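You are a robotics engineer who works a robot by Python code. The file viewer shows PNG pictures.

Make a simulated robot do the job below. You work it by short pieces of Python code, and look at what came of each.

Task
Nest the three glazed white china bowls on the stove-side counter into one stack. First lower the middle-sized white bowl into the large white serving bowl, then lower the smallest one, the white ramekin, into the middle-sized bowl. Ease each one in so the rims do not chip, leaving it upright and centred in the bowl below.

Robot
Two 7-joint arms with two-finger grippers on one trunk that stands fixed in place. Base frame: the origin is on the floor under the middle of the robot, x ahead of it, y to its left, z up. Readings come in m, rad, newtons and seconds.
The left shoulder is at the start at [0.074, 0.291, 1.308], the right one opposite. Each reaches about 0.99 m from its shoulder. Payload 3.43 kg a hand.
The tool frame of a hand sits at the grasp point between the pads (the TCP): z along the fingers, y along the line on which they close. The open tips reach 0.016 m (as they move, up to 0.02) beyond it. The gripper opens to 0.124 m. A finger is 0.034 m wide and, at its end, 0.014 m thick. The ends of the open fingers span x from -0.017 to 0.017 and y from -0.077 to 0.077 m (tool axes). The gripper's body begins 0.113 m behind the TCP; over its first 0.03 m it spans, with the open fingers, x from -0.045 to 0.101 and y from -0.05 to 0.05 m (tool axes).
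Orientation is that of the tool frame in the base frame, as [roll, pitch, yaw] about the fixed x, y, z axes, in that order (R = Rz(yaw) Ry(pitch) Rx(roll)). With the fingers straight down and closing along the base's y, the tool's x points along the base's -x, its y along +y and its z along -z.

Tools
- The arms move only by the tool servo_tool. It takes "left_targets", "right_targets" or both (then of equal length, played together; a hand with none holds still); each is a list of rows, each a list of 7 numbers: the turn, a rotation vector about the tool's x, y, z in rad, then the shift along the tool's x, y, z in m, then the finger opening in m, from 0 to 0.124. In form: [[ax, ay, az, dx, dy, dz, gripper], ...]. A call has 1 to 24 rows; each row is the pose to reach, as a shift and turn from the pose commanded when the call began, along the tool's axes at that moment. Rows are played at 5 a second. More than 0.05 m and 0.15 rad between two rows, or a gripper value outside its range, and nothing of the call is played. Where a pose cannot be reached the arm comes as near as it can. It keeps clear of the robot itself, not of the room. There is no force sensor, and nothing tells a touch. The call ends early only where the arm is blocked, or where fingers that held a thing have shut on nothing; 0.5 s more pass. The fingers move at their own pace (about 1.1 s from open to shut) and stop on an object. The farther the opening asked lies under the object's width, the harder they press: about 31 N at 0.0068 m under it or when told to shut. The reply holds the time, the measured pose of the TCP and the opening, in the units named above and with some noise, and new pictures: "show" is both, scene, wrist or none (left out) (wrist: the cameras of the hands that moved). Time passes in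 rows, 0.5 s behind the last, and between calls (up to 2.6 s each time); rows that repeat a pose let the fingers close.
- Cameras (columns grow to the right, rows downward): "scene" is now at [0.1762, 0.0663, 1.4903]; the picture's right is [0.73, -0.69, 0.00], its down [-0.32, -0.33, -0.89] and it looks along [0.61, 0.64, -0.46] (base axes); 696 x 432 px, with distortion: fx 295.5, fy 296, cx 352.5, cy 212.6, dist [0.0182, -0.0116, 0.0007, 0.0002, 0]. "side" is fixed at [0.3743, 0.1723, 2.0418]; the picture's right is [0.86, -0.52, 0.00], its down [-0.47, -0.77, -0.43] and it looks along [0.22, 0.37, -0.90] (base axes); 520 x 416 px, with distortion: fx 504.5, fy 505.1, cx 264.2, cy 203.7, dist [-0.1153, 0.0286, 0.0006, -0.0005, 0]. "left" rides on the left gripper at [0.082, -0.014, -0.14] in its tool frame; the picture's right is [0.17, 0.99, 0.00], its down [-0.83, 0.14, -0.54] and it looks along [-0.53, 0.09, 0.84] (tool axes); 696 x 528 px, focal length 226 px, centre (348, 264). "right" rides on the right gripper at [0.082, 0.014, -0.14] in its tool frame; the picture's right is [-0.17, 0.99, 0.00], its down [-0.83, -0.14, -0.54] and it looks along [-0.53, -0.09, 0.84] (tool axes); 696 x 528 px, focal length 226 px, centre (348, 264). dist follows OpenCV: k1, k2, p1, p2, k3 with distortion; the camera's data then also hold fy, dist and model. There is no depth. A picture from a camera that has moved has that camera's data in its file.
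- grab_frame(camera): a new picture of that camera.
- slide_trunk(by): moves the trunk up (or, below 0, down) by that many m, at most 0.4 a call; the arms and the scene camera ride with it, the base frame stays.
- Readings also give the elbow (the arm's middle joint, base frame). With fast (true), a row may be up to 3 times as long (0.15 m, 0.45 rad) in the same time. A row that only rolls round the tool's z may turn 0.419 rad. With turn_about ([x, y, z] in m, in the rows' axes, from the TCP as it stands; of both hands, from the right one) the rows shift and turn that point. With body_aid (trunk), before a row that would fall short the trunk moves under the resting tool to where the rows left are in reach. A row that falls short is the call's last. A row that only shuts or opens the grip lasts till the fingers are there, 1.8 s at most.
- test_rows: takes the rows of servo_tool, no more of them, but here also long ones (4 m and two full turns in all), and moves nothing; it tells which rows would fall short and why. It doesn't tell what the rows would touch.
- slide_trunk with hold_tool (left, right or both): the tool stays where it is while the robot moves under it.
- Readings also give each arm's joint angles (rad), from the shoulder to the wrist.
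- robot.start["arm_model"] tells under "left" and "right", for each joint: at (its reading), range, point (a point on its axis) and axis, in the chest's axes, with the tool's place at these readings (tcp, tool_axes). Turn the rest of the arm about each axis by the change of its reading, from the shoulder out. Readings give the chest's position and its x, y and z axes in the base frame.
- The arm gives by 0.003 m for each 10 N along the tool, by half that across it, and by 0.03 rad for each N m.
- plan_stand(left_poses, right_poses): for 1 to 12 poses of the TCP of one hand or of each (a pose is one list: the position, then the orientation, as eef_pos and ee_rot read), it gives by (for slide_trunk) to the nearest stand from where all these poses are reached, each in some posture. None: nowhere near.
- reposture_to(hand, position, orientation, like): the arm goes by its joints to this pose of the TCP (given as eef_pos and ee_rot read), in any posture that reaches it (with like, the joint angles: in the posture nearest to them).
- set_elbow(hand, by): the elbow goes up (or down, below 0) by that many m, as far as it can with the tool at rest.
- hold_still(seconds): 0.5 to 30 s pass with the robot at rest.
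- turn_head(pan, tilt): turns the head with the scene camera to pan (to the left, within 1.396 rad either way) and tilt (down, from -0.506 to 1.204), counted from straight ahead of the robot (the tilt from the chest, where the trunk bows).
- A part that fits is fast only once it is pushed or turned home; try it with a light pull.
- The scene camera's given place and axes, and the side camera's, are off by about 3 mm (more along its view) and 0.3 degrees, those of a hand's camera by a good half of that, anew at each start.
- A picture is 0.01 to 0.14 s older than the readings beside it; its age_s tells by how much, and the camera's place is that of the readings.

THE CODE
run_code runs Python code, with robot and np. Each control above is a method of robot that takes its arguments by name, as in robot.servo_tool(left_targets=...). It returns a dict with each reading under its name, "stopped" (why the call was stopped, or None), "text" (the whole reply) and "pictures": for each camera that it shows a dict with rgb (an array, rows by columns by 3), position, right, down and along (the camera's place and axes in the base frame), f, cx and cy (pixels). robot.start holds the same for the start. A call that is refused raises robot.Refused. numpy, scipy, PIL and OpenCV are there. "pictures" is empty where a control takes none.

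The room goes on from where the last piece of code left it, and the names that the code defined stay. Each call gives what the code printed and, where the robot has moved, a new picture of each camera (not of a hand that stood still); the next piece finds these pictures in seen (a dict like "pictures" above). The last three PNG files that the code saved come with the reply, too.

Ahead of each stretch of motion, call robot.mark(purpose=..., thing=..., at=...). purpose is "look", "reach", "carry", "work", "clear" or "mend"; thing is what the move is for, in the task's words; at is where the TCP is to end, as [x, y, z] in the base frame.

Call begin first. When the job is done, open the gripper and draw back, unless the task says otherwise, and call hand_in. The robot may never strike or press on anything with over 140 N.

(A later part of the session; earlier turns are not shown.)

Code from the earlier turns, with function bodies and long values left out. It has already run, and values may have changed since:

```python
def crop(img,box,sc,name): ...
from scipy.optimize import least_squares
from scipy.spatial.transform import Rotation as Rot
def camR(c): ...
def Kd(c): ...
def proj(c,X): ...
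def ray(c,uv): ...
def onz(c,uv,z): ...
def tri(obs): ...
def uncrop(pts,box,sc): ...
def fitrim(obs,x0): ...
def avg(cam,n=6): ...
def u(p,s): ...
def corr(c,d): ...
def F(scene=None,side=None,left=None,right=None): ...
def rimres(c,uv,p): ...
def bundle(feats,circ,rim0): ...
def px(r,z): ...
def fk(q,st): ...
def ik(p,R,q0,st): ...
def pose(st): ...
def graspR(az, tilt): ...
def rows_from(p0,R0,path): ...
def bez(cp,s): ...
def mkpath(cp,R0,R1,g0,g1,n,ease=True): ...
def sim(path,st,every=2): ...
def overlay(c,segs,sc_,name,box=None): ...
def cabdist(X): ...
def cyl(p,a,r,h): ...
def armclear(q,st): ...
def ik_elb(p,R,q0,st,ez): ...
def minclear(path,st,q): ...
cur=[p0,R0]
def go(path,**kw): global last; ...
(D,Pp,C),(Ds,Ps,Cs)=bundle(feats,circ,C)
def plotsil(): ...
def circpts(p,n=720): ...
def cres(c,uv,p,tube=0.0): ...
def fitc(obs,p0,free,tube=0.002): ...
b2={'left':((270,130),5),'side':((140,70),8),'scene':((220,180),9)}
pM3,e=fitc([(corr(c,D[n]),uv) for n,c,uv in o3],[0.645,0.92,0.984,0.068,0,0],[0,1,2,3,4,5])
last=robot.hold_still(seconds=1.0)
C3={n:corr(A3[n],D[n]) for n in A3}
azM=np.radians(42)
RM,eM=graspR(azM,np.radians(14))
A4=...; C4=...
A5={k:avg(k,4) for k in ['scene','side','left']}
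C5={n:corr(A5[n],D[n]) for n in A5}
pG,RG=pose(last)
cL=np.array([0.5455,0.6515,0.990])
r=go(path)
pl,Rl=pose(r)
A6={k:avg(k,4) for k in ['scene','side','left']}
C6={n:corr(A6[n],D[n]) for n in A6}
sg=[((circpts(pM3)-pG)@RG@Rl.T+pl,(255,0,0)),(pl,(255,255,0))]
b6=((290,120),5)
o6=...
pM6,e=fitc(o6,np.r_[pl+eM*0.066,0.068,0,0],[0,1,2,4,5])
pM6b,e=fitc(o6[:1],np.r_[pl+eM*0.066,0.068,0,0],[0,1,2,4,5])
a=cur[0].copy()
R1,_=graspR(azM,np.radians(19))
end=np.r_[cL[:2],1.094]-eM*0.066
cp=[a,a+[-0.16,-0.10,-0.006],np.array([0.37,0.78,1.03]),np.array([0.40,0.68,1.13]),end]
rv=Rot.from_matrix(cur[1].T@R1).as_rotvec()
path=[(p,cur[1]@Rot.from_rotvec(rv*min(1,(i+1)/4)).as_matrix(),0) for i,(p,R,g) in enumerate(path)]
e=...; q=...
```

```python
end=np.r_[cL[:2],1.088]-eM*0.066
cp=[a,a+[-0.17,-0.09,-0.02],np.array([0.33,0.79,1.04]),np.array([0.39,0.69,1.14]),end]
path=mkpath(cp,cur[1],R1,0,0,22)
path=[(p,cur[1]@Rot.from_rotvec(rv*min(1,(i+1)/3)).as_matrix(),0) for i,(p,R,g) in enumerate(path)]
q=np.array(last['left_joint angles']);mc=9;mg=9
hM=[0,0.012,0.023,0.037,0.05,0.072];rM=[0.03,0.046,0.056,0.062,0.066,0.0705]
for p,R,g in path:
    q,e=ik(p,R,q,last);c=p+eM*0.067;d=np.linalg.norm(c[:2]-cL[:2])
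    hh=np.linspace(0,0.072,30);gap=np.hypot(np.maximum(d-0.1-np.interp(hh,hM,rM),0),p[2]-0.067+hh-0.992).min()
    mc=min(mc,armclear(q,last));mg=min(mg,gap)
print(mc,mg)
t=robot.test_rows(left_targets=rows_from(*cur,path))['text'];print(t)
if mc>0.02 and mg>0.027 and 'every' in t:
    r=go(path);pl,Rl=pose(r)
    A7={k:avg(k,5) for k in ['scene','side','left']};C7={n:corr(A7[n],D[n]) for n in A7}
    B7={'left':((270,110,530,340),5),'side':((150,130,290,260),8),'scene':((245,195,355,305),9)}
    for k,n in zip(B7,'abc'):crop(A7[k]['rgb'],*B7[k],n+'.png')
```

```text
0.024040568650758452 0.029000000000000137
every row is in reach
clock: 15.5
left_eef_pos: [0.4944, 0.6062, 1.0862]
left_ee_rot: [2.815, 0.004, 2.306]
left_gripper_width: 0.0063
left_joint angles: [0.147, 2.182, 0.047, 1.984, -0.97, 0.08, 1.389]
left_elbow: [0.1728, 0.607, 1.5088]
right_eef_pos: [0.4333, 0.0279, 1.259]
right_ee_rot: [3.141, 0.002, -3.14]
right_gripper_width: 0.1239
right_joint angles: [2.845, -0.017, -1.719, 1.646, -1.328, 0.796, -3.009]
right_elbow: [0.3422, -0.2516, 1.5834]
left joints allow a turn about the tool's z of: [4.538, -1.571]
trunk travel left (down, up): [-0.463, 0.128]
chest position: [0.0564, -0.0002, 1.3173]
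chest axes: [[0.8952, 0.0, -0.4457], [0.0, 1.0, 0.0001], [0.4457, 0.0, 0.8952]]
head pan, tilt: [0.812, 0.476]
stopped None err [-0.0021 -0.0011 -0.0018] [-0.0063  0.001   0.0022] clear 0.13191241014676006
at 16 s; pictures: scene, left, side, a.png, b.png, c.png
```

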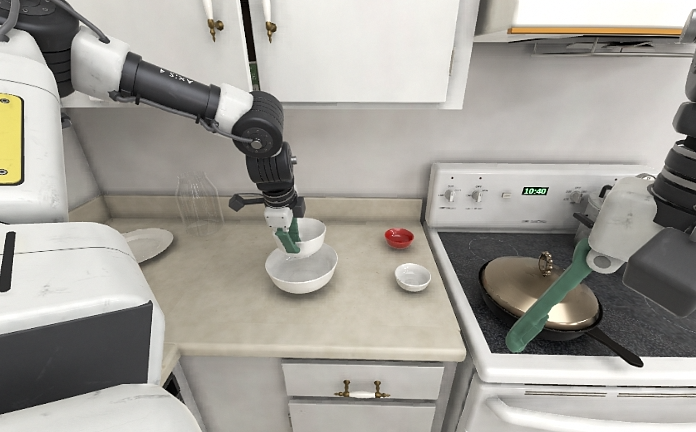

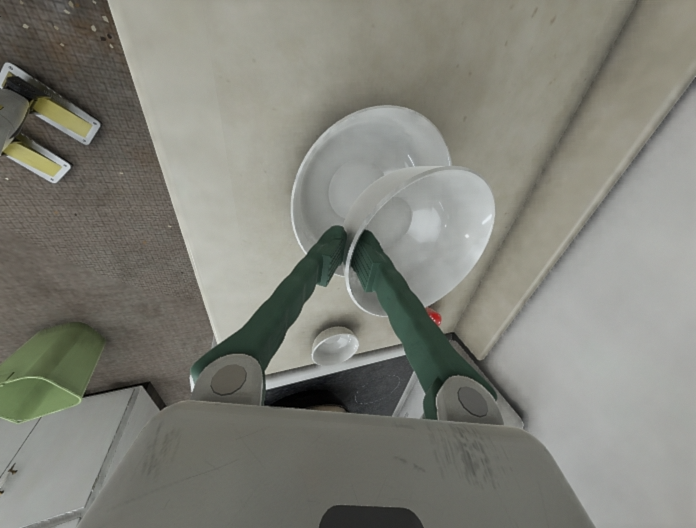

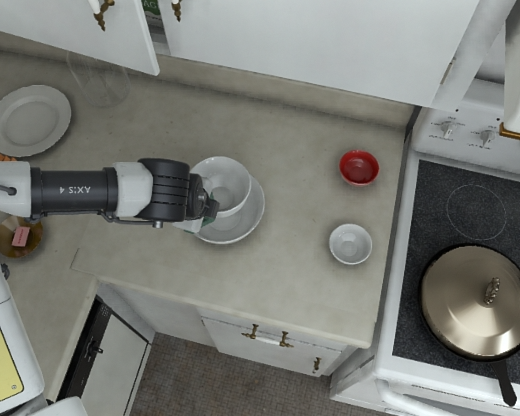

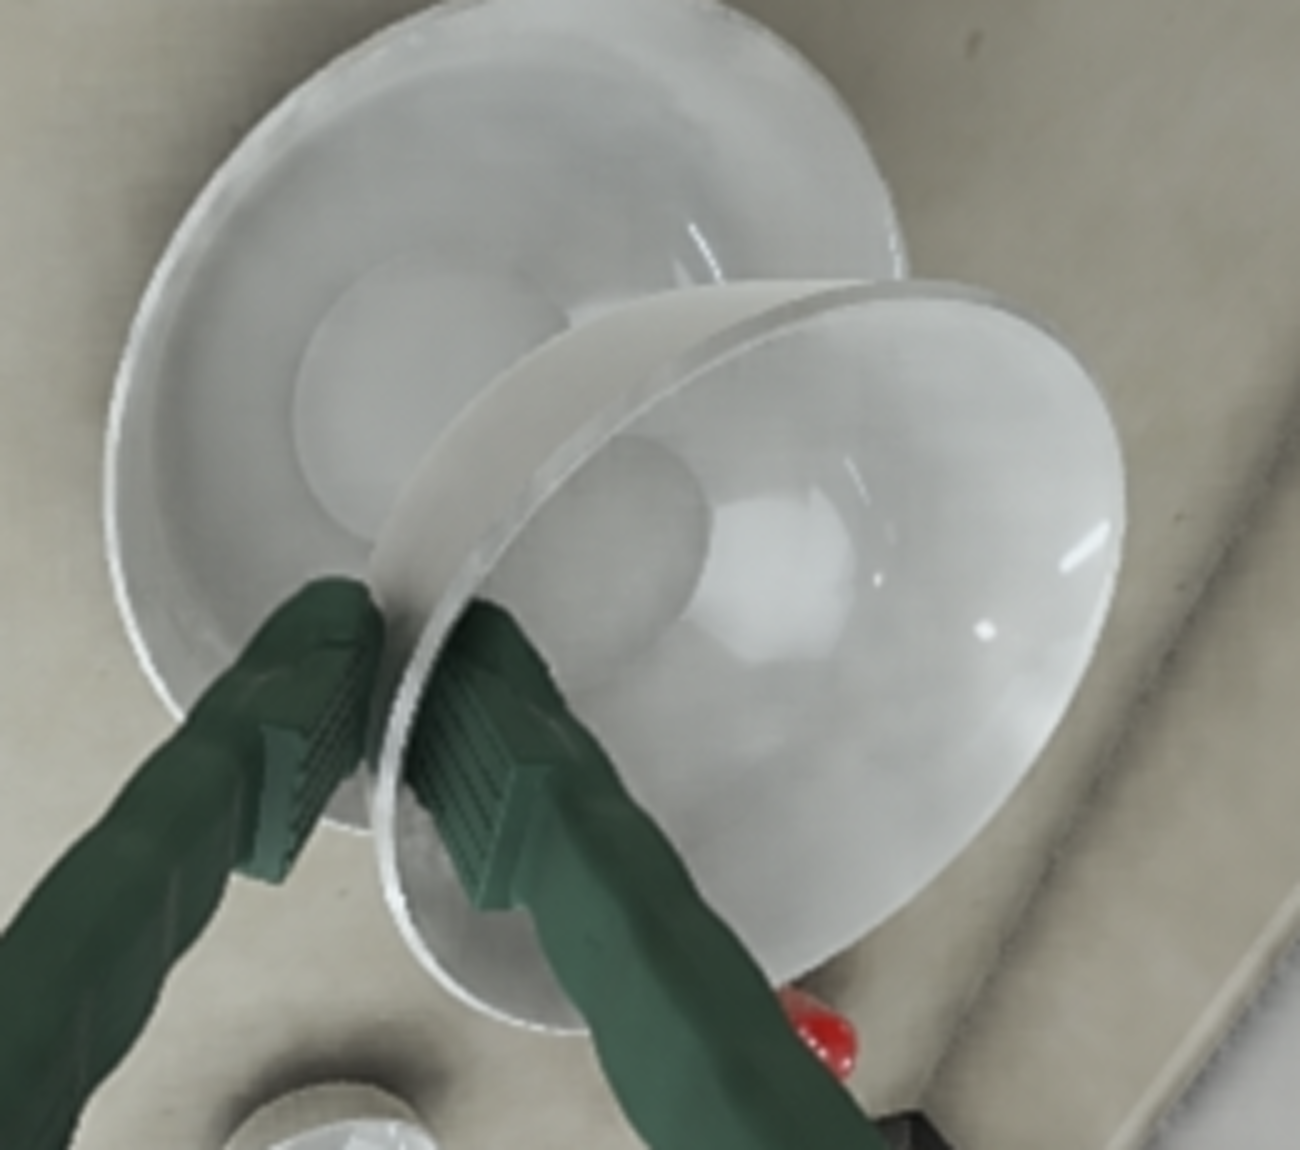

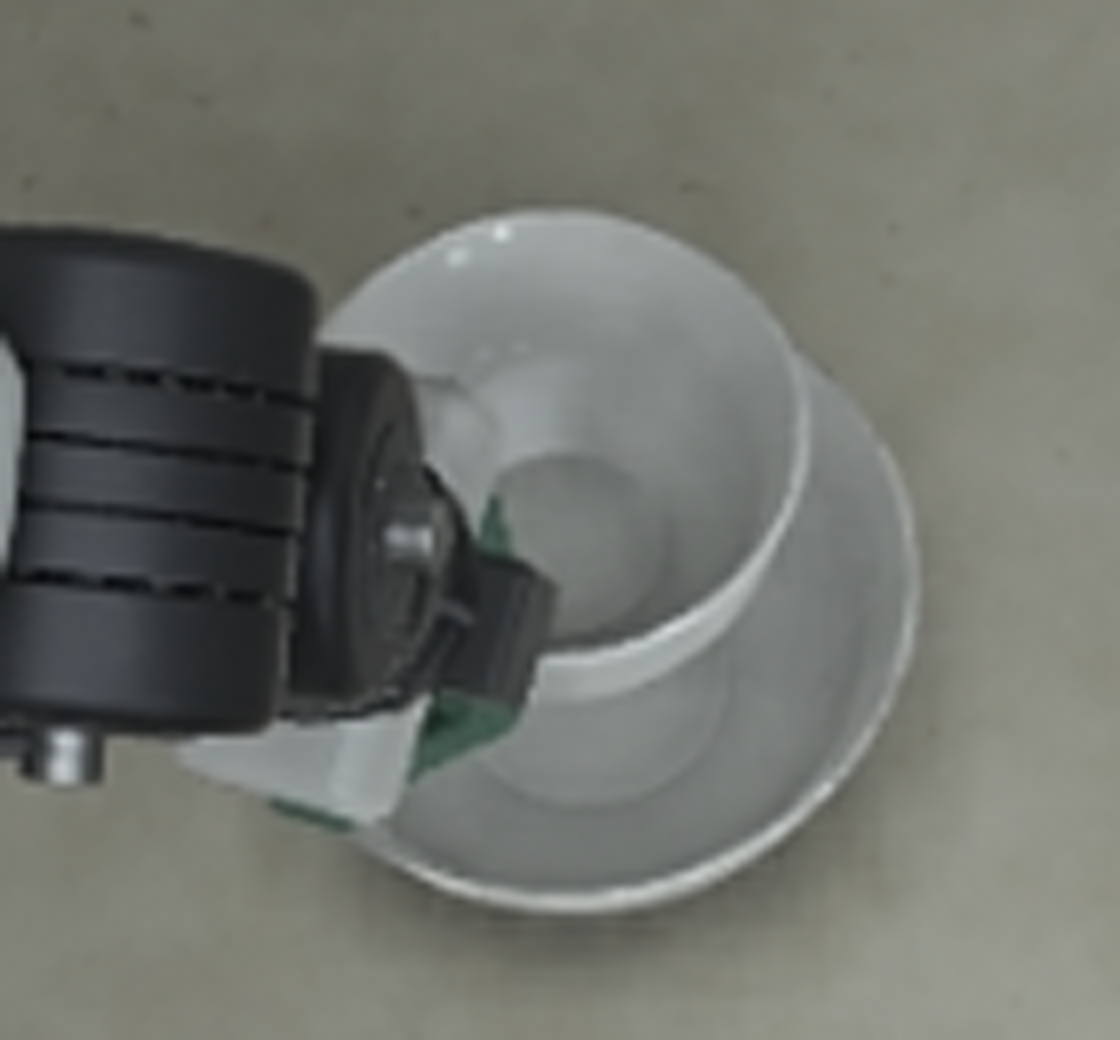

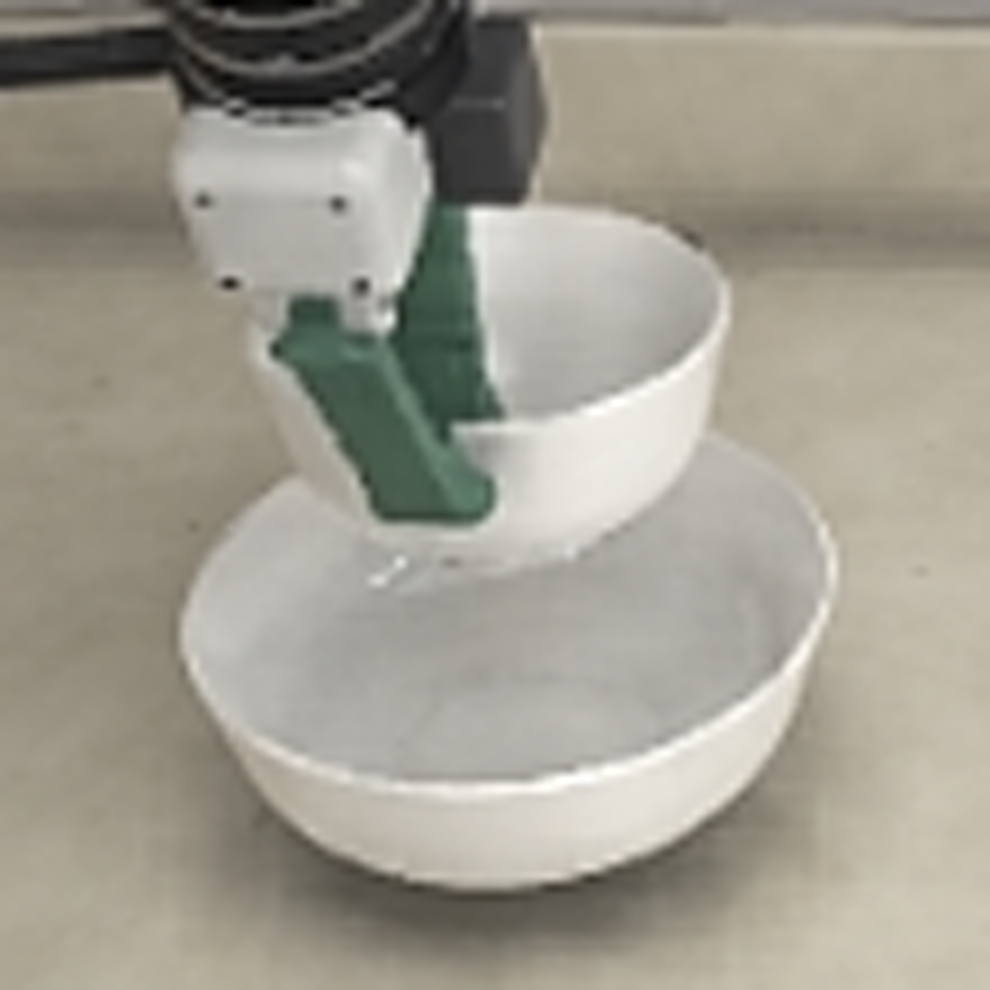

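```python
o7=[(C7['left'],uncrop([(372,820),(395,700),(455,580),(560,452),(680,355),(800,298),(910,279),(1010,302),(1085,365),(1122,460),(1120,570),(1080,690),(1000,810),(890,915),(790,980),(580,1036),(510,1030),(430,980),(387,910)],*B7['left'])),
(C7['side'],uncrop([(325,325),(400,260),(480,220),(560,207),(660,228),(750,295),(800,375),(808,450),(770,545),(690,622),(570,662)],*B7['side'])),
(C7['scene'],uncrop([(545,205),(630,215),(705,255),(731,305),(700,360),(620,405),(520,431),(250,345)],*B7['scene']))]
pM7,e=fitc(o7,np.r_[pl+eM*0.066,0.068,0,0],[0,1,2,4,5]);print('M',pM7,e,np.degrees(np.hypot(*pM7[4:])))
print(fitc(o7[:1],pM7,[0,1,2,4,5]),fitc(o7,pM7,[0,1,2,3,4,5]))
bL4=((0,260),5)
oL7=[(C7['left'],uncrop([(175,720),(125,625),(103,490),(120,360),(180,225),(280,100),(400,18),(760,20),(840,100),(890,195),(908,265),(350,831)],*B7['left'])),
(C7['side'],uncrop([(840,390),(895,465),(922,580),(895,710),(820,810),(710,885),(580,915),(460,897),(380,860)],*B7['side'])),
(C7['scene'],uncrop([(280,485),(215,555),(180,640),(210,720),(300,775),(440,797),(600,783),(730,722),(815,635),(838,570),(810,500),(740,445)],*B7['scene'])),
(C4['left'],uncrop([(20,260),(200,254),(400,262),(600,290),(800,345),(1000,425),(100,1003),(300,1010),(580,991)],*bL4))]
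pL,e=fitc(oL7,np.r_[cL,0.0975,0,0],[0,1,2,3]);print('L',pL,e,fitc(oL7,pL,[0,1,2,3,4,5]))
def axis(p): return Rot.from_rotvec([p[4],p[5],0]).as_matrix()[:,2]
def floorfit(obs,p,d0,r0):
    r=least_squares(lambda x:np.concatenate([cres(c,uv,np.r_[p[:3]-axis(p)*x[0],x[1],p[4:]]) for c,uv in obs]),[d0,r0],x_scale=0.01);return r.x,np.std(r.fun)
print('Lfloor',floorfit([(C7['left'],uncrop([(370,541),(320,505),(294,420),(315,330),(375,265),(530,280),(565,318)],*B7['left'])),(C4['left'],uncrop([(430,295),(417,345),(450,410),(550,472),(700,502),(820,488),(900,450),(935,422)],*bL4)),(C7['side'],uncrop([(500,778),(590,806),(680,775),(728,690)],*B7['side']))],pL,0.068,0.042))
print('Mfloor',floorfit([(C7['left'],uncrop([(620,437),(680,455),(710,510),(695,585),(650,655),(590,690)],*B7['left'])),(C7['side'],uncrop([(500,475),(565,453),(635,478),(665,545),(640,610)],*B7['side']))],pM7,0.065,0.03))
print('Mfloor4',floorfit([(C4['left'],uncrop([(600,395),(650,430),(672,495),(650,570),(590,625)],(290,120),5)),(C3['left'],uncrop([(598,368),(621,430),(605,490),(520,556),(470,556)],*b2['left'])),(C3['side'],uncrop([(450,400),(480,347),(540,324),(600,345),(628,400)],*b2['side']))],pM3,0.065,0.03))
def toolplane(c,uv,x,p,R):
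    o=R.T@(c['position']-p);d=ray(c,uv)@R;t=(x-o[0])/d[:,0];return o+d*t[:,None]
for x in (0.011,0.016):
    print(toolplane(C7['left'],uncrop([(365,585),(335,576),(300,590),(260,635),(235,665),(185,720),(130,785),(60,870),(0,935),(300,728)],*B7['left']),x,pl,Rl))
print(toolplane(C7['left'],[(228,381),(472,402)],0.015,pl,Rl))
```

```text
M [ 0.545   0.6471  1.0913  0.068  -0.0339  0.0447] 0.56 3.213126636065696
(array([ 0.5453,  0.6469,  1.091 ,  0.068 , -0.0334,  0.0416]), np.float64(0.44)) (array([ 0.5444,  0.6469,  1.0917,  0.0676, -0.0318,  0.0421]), np.float64(0.54))
L [0.5459 0.6506 0.99   0.0977 0.     0.    ] 0.68 (array([ 0.546 ,  0.6505,  0.9901,  0.0977,  0.0065, -0.0106]), np.float64(0.58))
Lfloor (array([0.0671, 0.0424]), np.float64(0.9289161682952308))
Mfloor (array([0.0606, 0.029 ]), np.float64(0.2884117169436311))
Mfloor4 (array([0.0628, 0.0294]), np.float64(0.4446975407757149))
[[ 0.011  -0.0068  0.0169]
 [ 0.011  -0.0116  0.0186]
 [ 0.011  -0.0165  0.0114]
 [ 0.011  -0.0208 -0.0054]
 [ 0.011  -0.0231 -0.015 ]
 [ 0.011  -0.0271 -0.0303]
 [ 0.011  -0.0306 -0.0451]
 [ 0.011  -0.0342 -0.0605]
 [ 0.011  -0.0369 -0.0703]
 [ 0.011  -0.0137 -0.0285]]
[[ 0.016  -0.0073  0.0052]
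 [ 0.016  -0.0117  0.0068]
 [ 0.016  -0.0163  0.0001]
 [ 0.016  -0.0203 -0.0155]
 [ 0.016  -0.0224 -0.0244]
 [ 0.016  -0.0261 -0.0386]
 [ 0.016  -0.0294 -0.0523]
 [ 0.016  -0.0327 -0.0667]
 [ 0.016  -0.0352 -0.0757]
 [ 0.016  -0.0137 -0.0369]]
[[ 0.015  -0.0366 -0.1101]
 [ 0.015   0.035  -0.1099]]
at 16 s; pictures: none, as the robot has not moved
```

```python
cL=np.array([0.5458,0.6509,0.990]);zLf=0.9229;HM=0.069
foot=pM7[:3]-axis(pM7)*HM;print('foot',foot)
want=np.r_[cL[:2],zLf+0.0017+0.008]+eM*0.0015
dv=want-foot;print(dv)
a=cur[0].copy()
fr=[0.08,0.22,0.39,0.55,0.69,0.80,0.89,0.955,1.0]
path=[(a+np.r_[dv[:2]*min(1,f*2),dv[2]*f],cur[1],0) for f in fr]
r=go(path);pl,Rl=pose(r)
A8={k:avg(k,5) for k in ['scene','side','left']};C8={n:corr(A8[n],D[n]) for n in A8}
pl7,Rl7=np.array([0.4944,0.6062,1.0862]),Rot.from_euler('xyz',[2.815,0.004,2.306]).as_matrix()
sg=[((circpts(pM7)-pl7)@Rl7@Rl.T+pl,(255,0,0)),(circpts(pL),(0,0,255))]
B8={'left':((280,100,550,360),4.5),'side':((160,145,280,255),9),'scene':((250,215,350,305),11)}
for k,n in zip(B8,'abc'):overlay(C8[k],sg,B8[k][1],n+'.png',B8[k][0])
```

```text
foot [0.5419 0.6447 1.0224]
[ 0.005   0.0072 -0.0898]
clock: 17.6
left_eef_pos: [0.5001, 0.614, 0.9981]
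left_ee_rot: [2.811, 0.002, 2.303]
left_gripper_width: 0.0063
left_joint angles: [-0.089, 2.117, 0.077, 1.941, -0.843, -0.075, 1.372]
left_elbow: [0.2058, 0.6181, 1.4641]
right_eef_pos: [0.4332, 0.0282, 1.259]
right_ee_rot: [3.141, 0.0, -3.14]
right_gripper_width: 0.1239
right_joint angles: [2.845, -0.017, -1.719, 1.648, -1.328, 0.796, -3.009]
right_elbow: [0.3405, -0.2537, 1.582]
left joints allow a turn about the tool's z of: [4.538, -1.745]
trunk travel left (down, up): [-0.463, 0.128]
chest position: [0.0564, 0.0002, 1.3173]
chest axes: [[0.8952, -0.0001, -0.4457], [0.0, 1.0, -0.0002], [0.4457, 0.0002, 0.8952]]
head pan, tilt: [0.812, 0.476]
stopped None err [-0.0013 -0.0005 -0.0001] [-0.0022 -0.0006 -0.0008] clear 0.13939262271623937
at 18 s; pictures: scene, left, side, a.png, b.png, c.png
```

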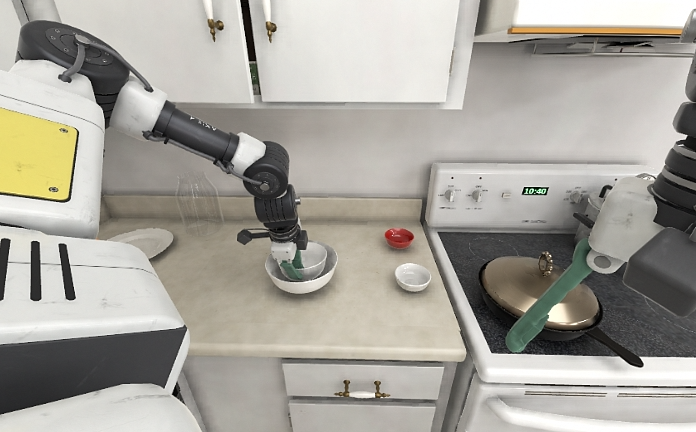

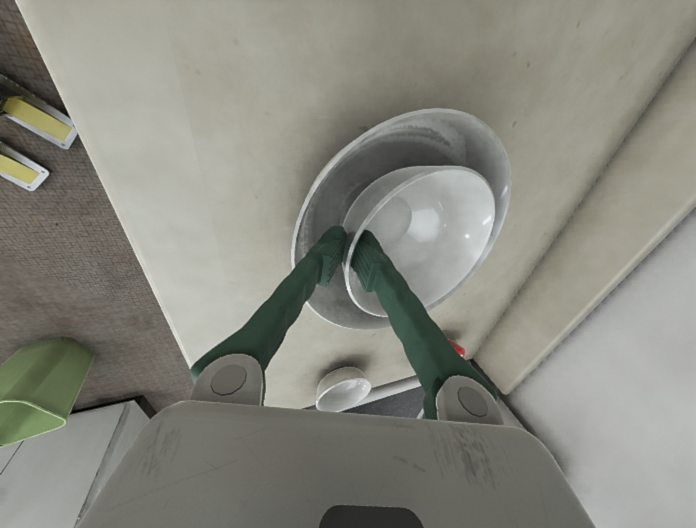

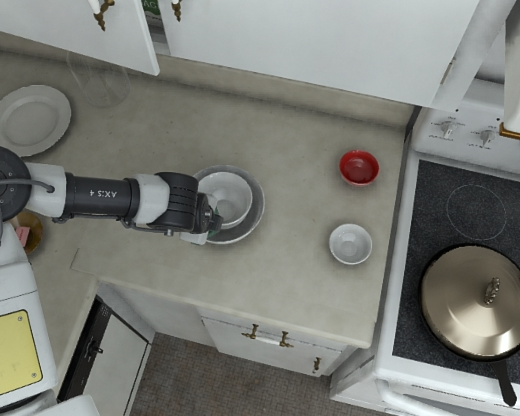

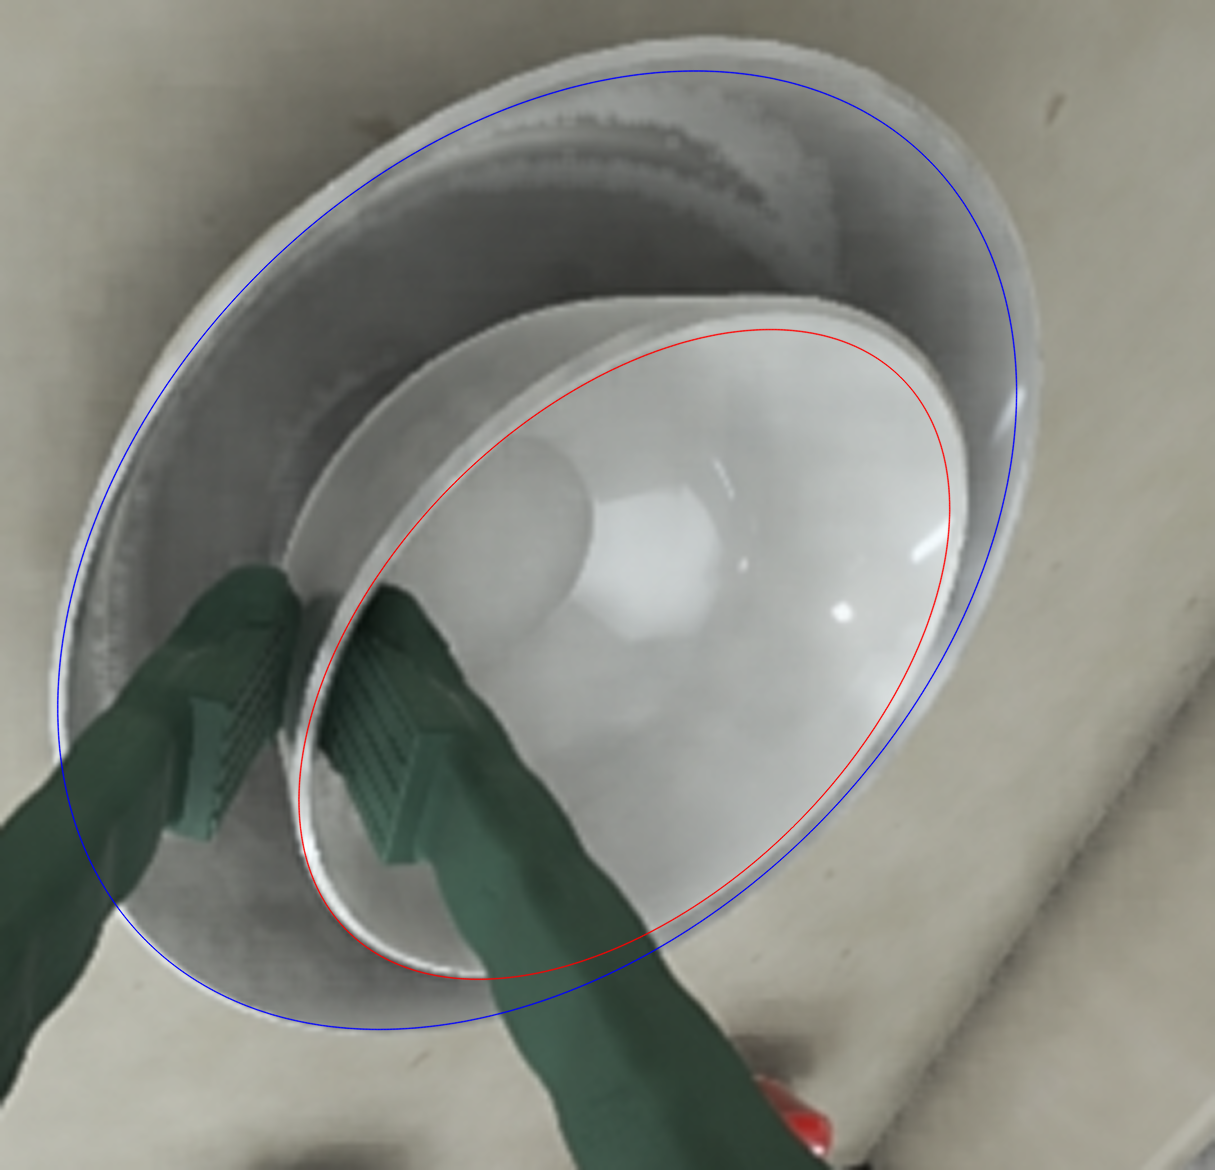

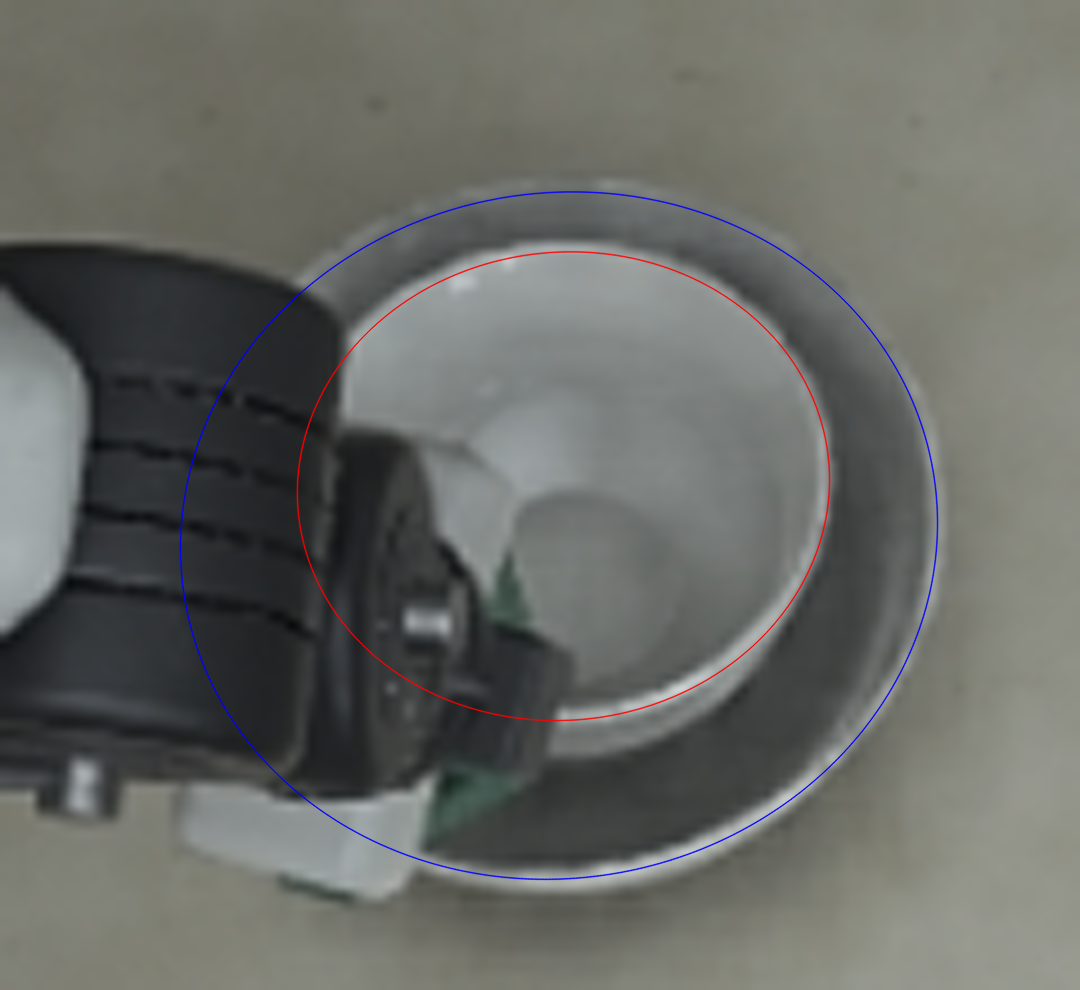

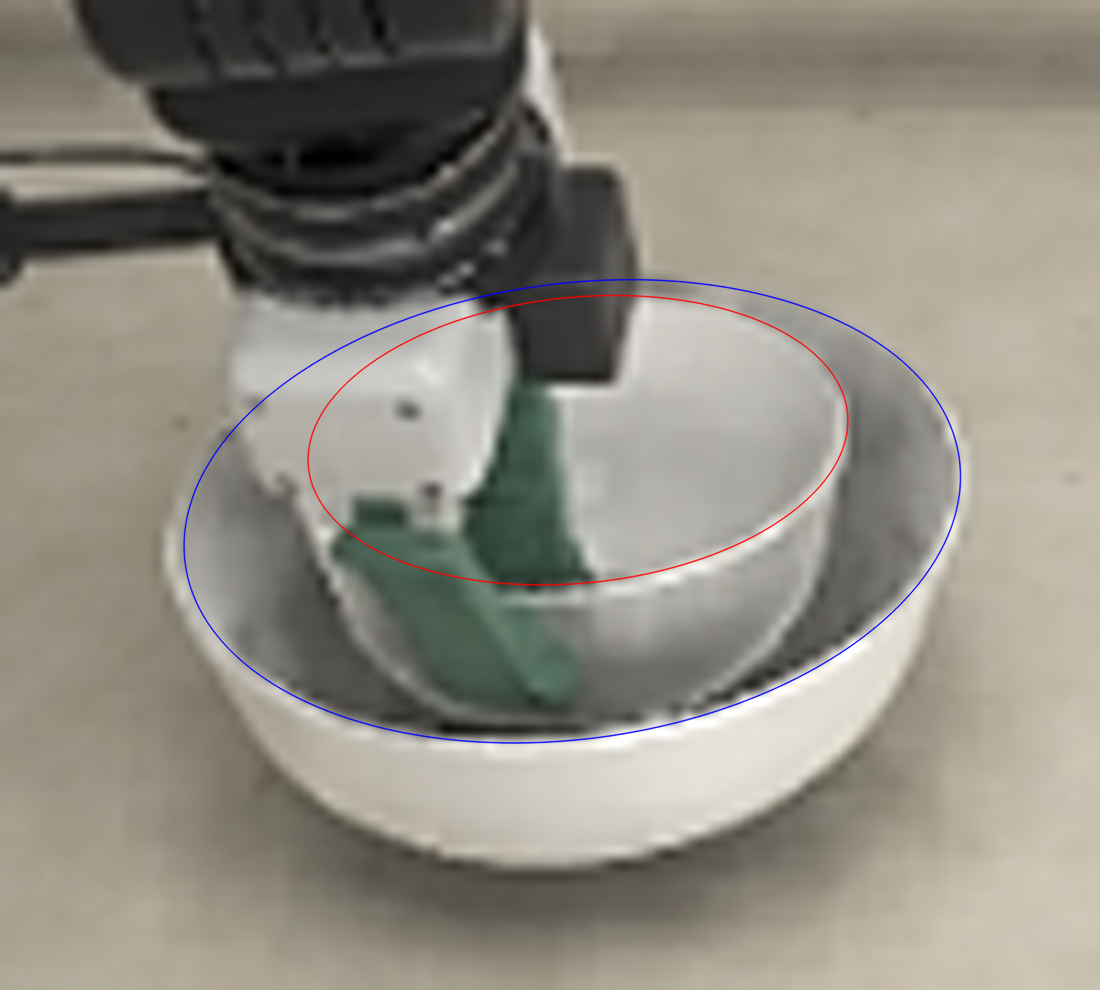

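```python
oM8=[(C8['left'],uncrop([(298,790),(315,680),(370,565),(460,455),(570,365),(680,313),(780,294),(870,315),(935,372),(966,455),(965,555),(928,665),(855,775),(760,865),(665,925),(480,977),(420,970),(350,928),(310,865)],*B8['left'])),
(C8['side'],uncrop([(350,330),(430,270),(550,240),(670,260),(775,330),(828,440),(820,550),(760,650),(670,705),(580,722)],*B8['side'])),
(C8['scene'],uncrop([(660,295),(760,317),(830,370),(848,430),(810,505),(720,565),(600,600),(520,603)],*B8['scene']))]
oL8=[(C8['left'],uncrop([(48,700),(70,560),(140,400),(240,258),(380,148),(540,68),(710,36),(850,65),(960,148),(1028,265),(1040,380),(1015,540),(945,690),(830,830),(700,930),(480,1022),(370,1034),(240,1008),(140,940)],*B8['left'])),
(C8['side'],uncrop([(310,268),(420,205),(570,178),(730,215),(860,320),(930,440),(942,560),(890,710),(780,820),(640,882),(520,888),(430,865)],*B8['side'])),
(C8['scene'],uncrop([(200,460),(165,550),(200,645),(310,718),(480,748),(680,730),(840,655),(940,555),(970,470),(935,385),(850,320),(740,283)],*B8['scene']))]
for sl in (slice(0,1),slice(1,3),slice(0,3)):
    m,e=fitc(oM8[sl],np.r_[pl+eM*0.066,0.068,0,0],[0,1,2,4,5]);l,e2=fitc(oL8[sl],pL,[0,1,2])
    print(m,e,l[:3],e2,'foot-L',m[:3]-axis(m)*HM-l[:3]+[0,0,0.0671],np.degrees(np.hypot(*m[4:])))
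print(Rl.T@(A8['left']['position']-pl),Rl.T@A8['left']['along']);print(Rl7.T@(A7['left']['position']-pl7),Rl7.T@A7['left']['along'])
```

```text
[ 0.5506  0.6576  1.0028  0.068  -0.0339  0.0412] 0.43 [0.5452 0.6524 0.9909] 0.48 foot-L [0.0025 0.0028 0.0101] 3.0563190226746357
[ 0.5506  0.6571  1.0006  0.068  -0.013   0.0371] 0.2 [0.5448 0.6505 0.991 ] 0.42 foot-L [0.0033 0.0057 0.0078] 2.2522636957603326
[ 0.5508  0.6574  1.0024  0.068  -0.0282  0.0408] 0.51 [0.5452 0.6523 0.9908] 0.54 foot-L [0.0028 0.0032 0.0099] 2.8383717248663456
[ 0.0816 -0.0126 -0.142 ] [-0.5318  0.09    0.8421]
[ 0.0796 -0.0127 -0.1424] [-0.5322  0.0877  0.8421]
at 18 s; pictures: none, as the robot has not moved
```

```python
pM8,pL8=m,l
cL=np.array([0.5452,0.652,0.9908])
Pp0=pl+Rl[:,2]*0.016
Rb=Rot.from_rotvec([pM8[4],pM8[5],0]).as_matrix()
Pend=np.r_[cL[:2],cL[2]-0.0671+HM]+eM*0.001+Rb.T@(Pp0-pM8[:3])
print(Pp0,Pend,Pend-Pp0)
Pc=cur[0]+cur[1][:,2]*0.016;dP=Pend-Pp0+[0,0,0.0003]
path=[]
for f,fh,tl in [(0.18,0.25,19),(0.36,0.45,19),(0.52,0.55,18.7),(0.66,0.65,18),(0.79,0.78,16.5),(0.9,0.9,15),(1,1,13.5)]:
    R_,_=graspR(azM,np.radians(tl));path.append((Pc+np.r_[dP[:2]*fh,dP[2]*f]-R_[:,2]*0.016,R_,0))
r=go(path);pl,Rl=pose(r)
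A9={k:avg(k,5) for k in ['scene','side','left']};C9={n:corr(A9[n],D[n]) for n in A9}
sg=[(circpts(np.r_[cL[:2],cL[2]-0.0671+HM,0.068]),(255,0,0)),(circpts(np.r_[cL,0.0977]),(0,0,255))]
B9={'left':((280,100,550,360),4.5),'side':((160,145,280,255),9),'scene':((250,215,350,305),11)}
for k,n in zip(B9,'abc'):overlay(C9[k],sg,B9[k][1],n+'.png',B9[k][0])
```

```text
[0.504  0.6174 0.983 ] [0.5    0.6133 0.9702] [-0.004  -0.0041 -0.0127]
clock: 19.4
left_eef_pos: [0.4992, 0.6113, 0.9877]
left_ee_rot: [2.902, 0.002, 2.303]
left_gripper_width: 0.0063
left_joint angles: [-0.148, 2.129, 0.105, 1.873, -0.838, 0.037, 1.346]
left_elbow: [0.2176, 0.6143, 1.4589]
right_eef_pos: [0.4328, 0.0278, 1.2592]
right_ee_rot: [3.141, 0.002, -3.14]
right_gripper_width: 0.1239
right_joint angles: [2.845, -0.017, -1.719, 1.648, -1.328, 0.796, -3.009]
right_elbow: [0.3405, -0.2537, 1.582]
left joints allow a turn about the tool's z of: [4.538, -1.745]
trunk travel left (down, up): [-0.463, 0.128]
chest position: [0.0559, -0.0003, 1.3174]
chest axes: [[0.8954, 0.0001, -0.4453], [0.0, 1.0, 0.0001], [0.4453, -0.0001, 0.8954]]
head pan, tilt: [0.812, 0.476]
stopped None err [ 0.0006 -0.0001  0.0015] [ 0.0012 -0.0043 -0.0008] clear 0.12963207421897815
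at 19 s; pictures: scene, left, side, a.png, b.png, c.png
```

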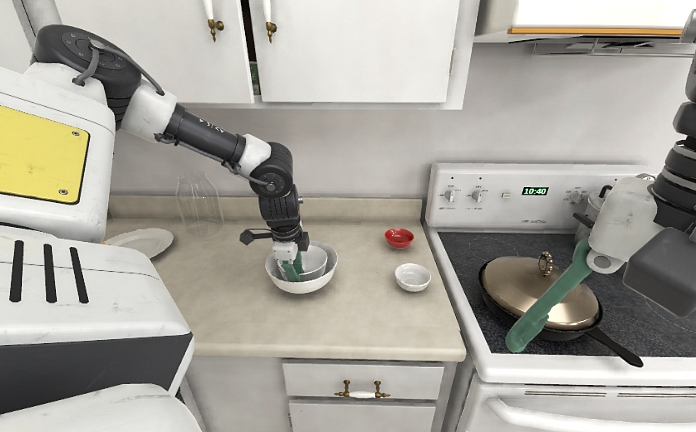

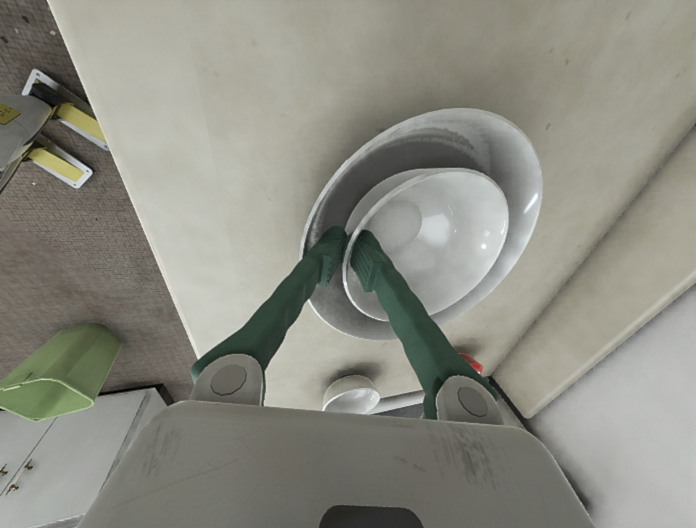

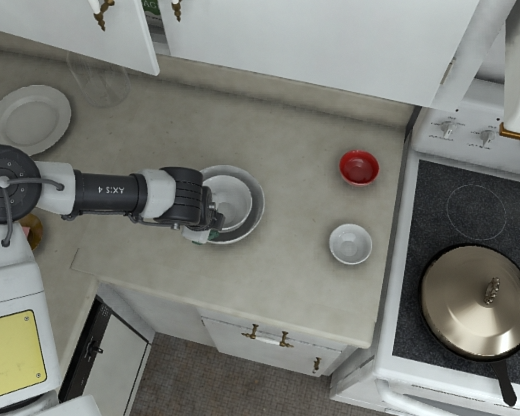

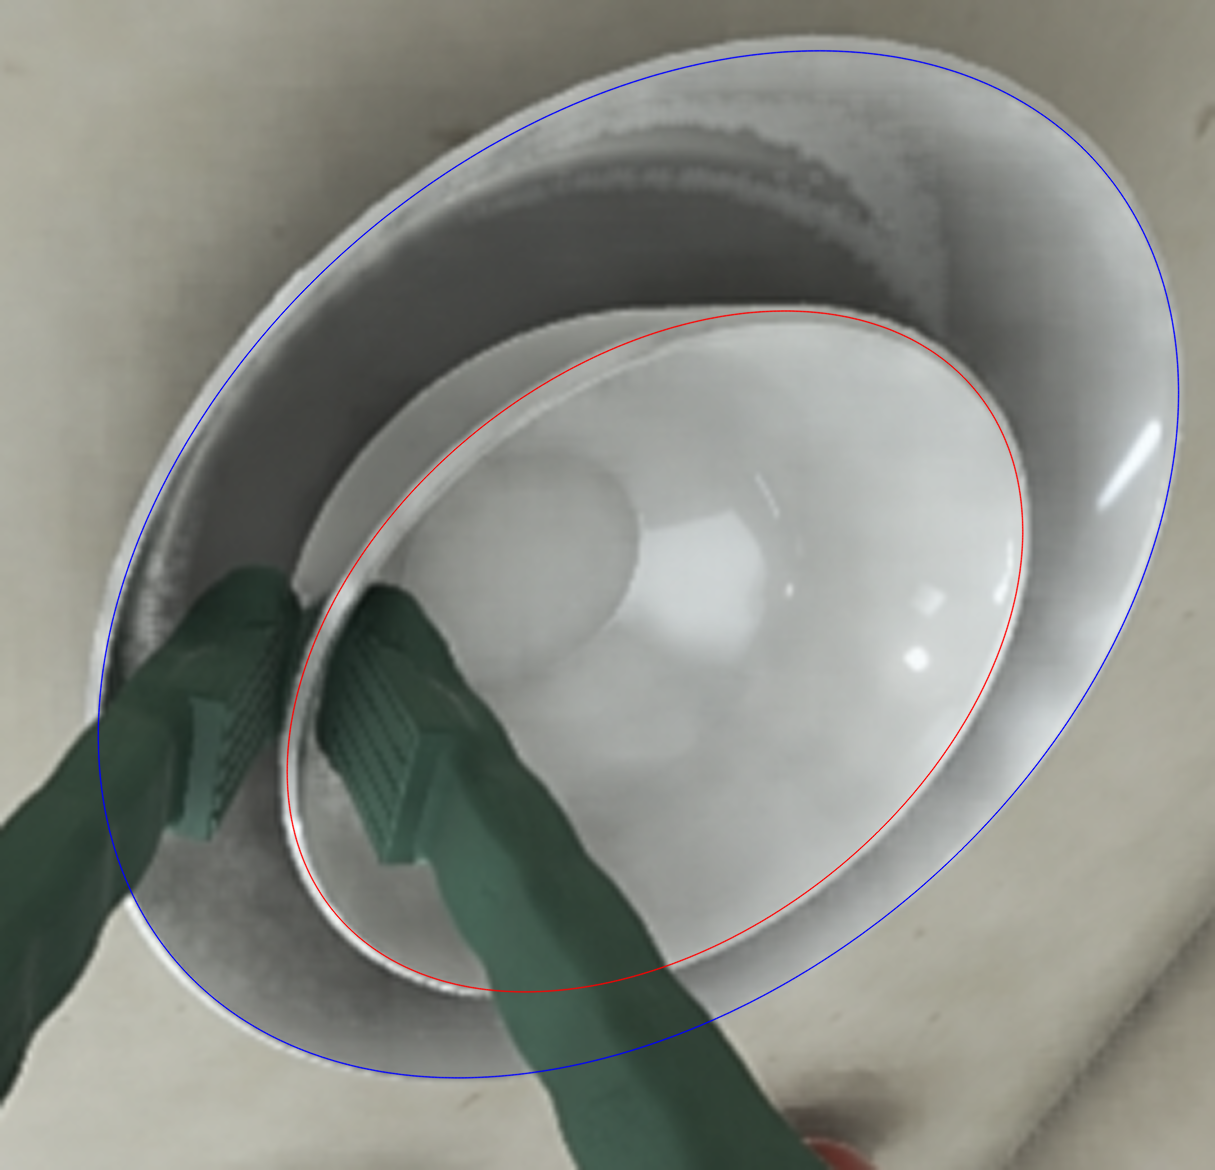

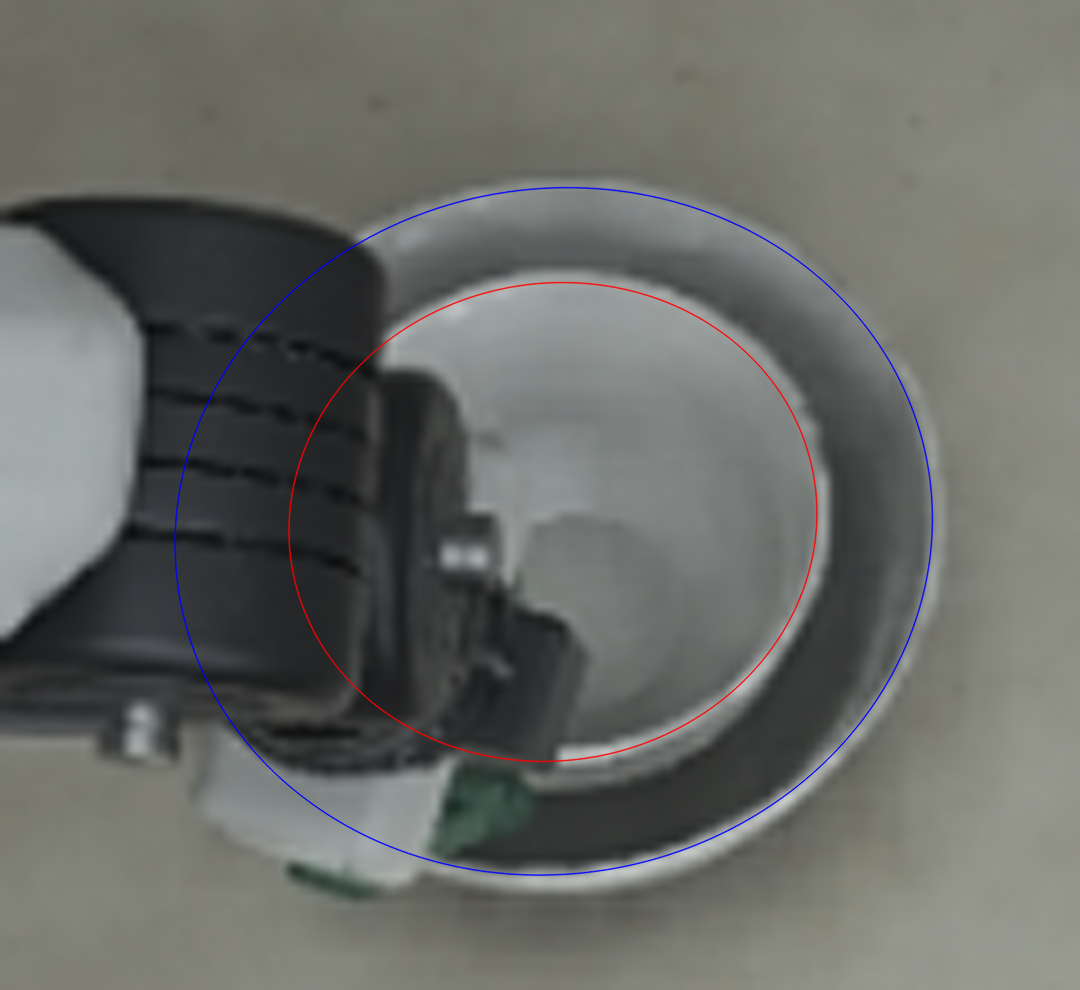

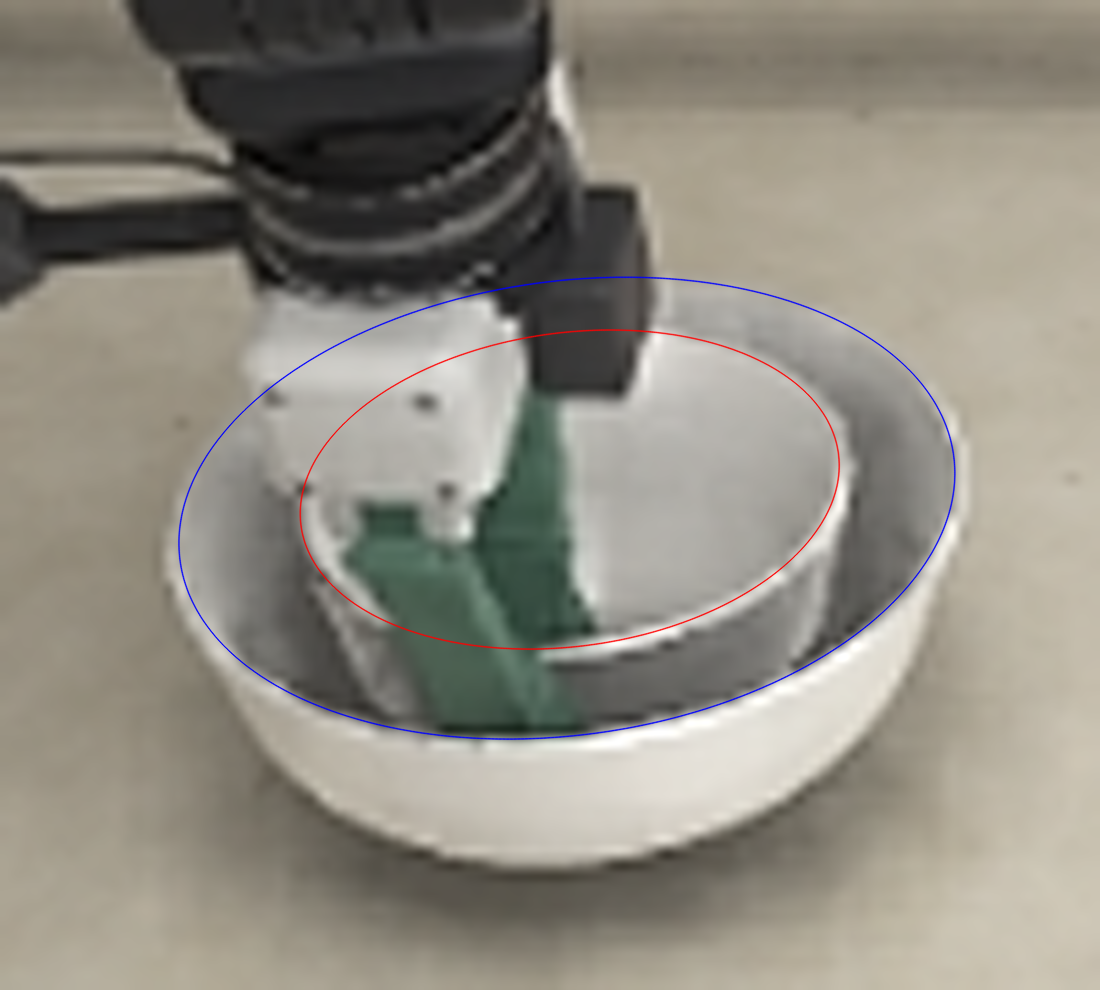

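```python
a=cur[0].copy();Ra=cur[1].copy()
RS,eS=graspR(np.radians(35),0.0)
Rmid,_=graspR(azM,np.radians(11))
up=a-Ra[:,2]*0.048+Ra[:,1]*0.003
cS=np.array([0.7569,0.4215,0.9533])
preS=np.r_[cS[:2],1.0]
pathA=[(a,Ra,0.015)]+mkpath([a,a-Ra[:,2]*0.012+Ra[:,1]*0.002,up],Ra,Rmid,0.015,0.015,5)
pathB=mkpath([up,up+[0.02,-0.03,0.03],preS+[-0.03,0.02,0.07],preS],Rmid,RS,0.015,0.04,11)
print(minclear(pathA+pathB,last,np.array(last['left_joint angles'])))
t=robot.test_rows(left_targets=rows_from(*cur,pathA+pathB+[(np.r_[cS[:2],0.96],RS,.04),(np.r_[cS[:2],1.06],RS,.04),(np.r_[cL[:2],1.06],RS,.04),(np.r_[cL[:2],0.975],RS,.04)]))['text'];print(t)
q=minclear(pathA+pathB,last,np.array(last['left_joint angles']))[2]
print(minclear(mkpath([preS,np.r_[cS[:2],1.08],np.r_[cL[:2],1.062]],RS,RS,0,0,10),last,q))
if 'every' in t:
    robot.mark(purpose='clear',thing='middle-sized white bowl',at=[float(v) for v in up])
    r=go(pathA)
    if not r['stopped']:
        robot.mark(purpose='reach',thing='white ramekin',at=[float(cS[0]),float(cS[1]),0.961])
        r=go(pathB);pl,Rl=pose(r)
        A10={k:avg(k,5) for k in ['scene','side','left']};C10={n:corr(A10[n],D[n]) for n in A10}
```

```text
(np.float64(0.0606356888348038), np.float64(0.04734455100649088), array([-1.0423,  2.5656,  1.4461,  0.8666, -1.4246,  0.088 ,  0.9102]))
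left hand would fall short: row 14, 15, 16, 17, 18, 19, 20 (row 14: joint 2, 5 at its end (1 is at the shoulder); short by 0.007 m and 0.0 rad; another posture of the arm reaches the last pose; with body_aid the robot looks for a place from which the rows are in reach)
(np.float64(0.011621819528623623), np.float64(0.044564095599085606), array([-0.5694,  2.0922,  0.881 ,  1.2123, -1.4661,  0.316 ,  0.6992]))
at 19 s; pictures: scene, side
```

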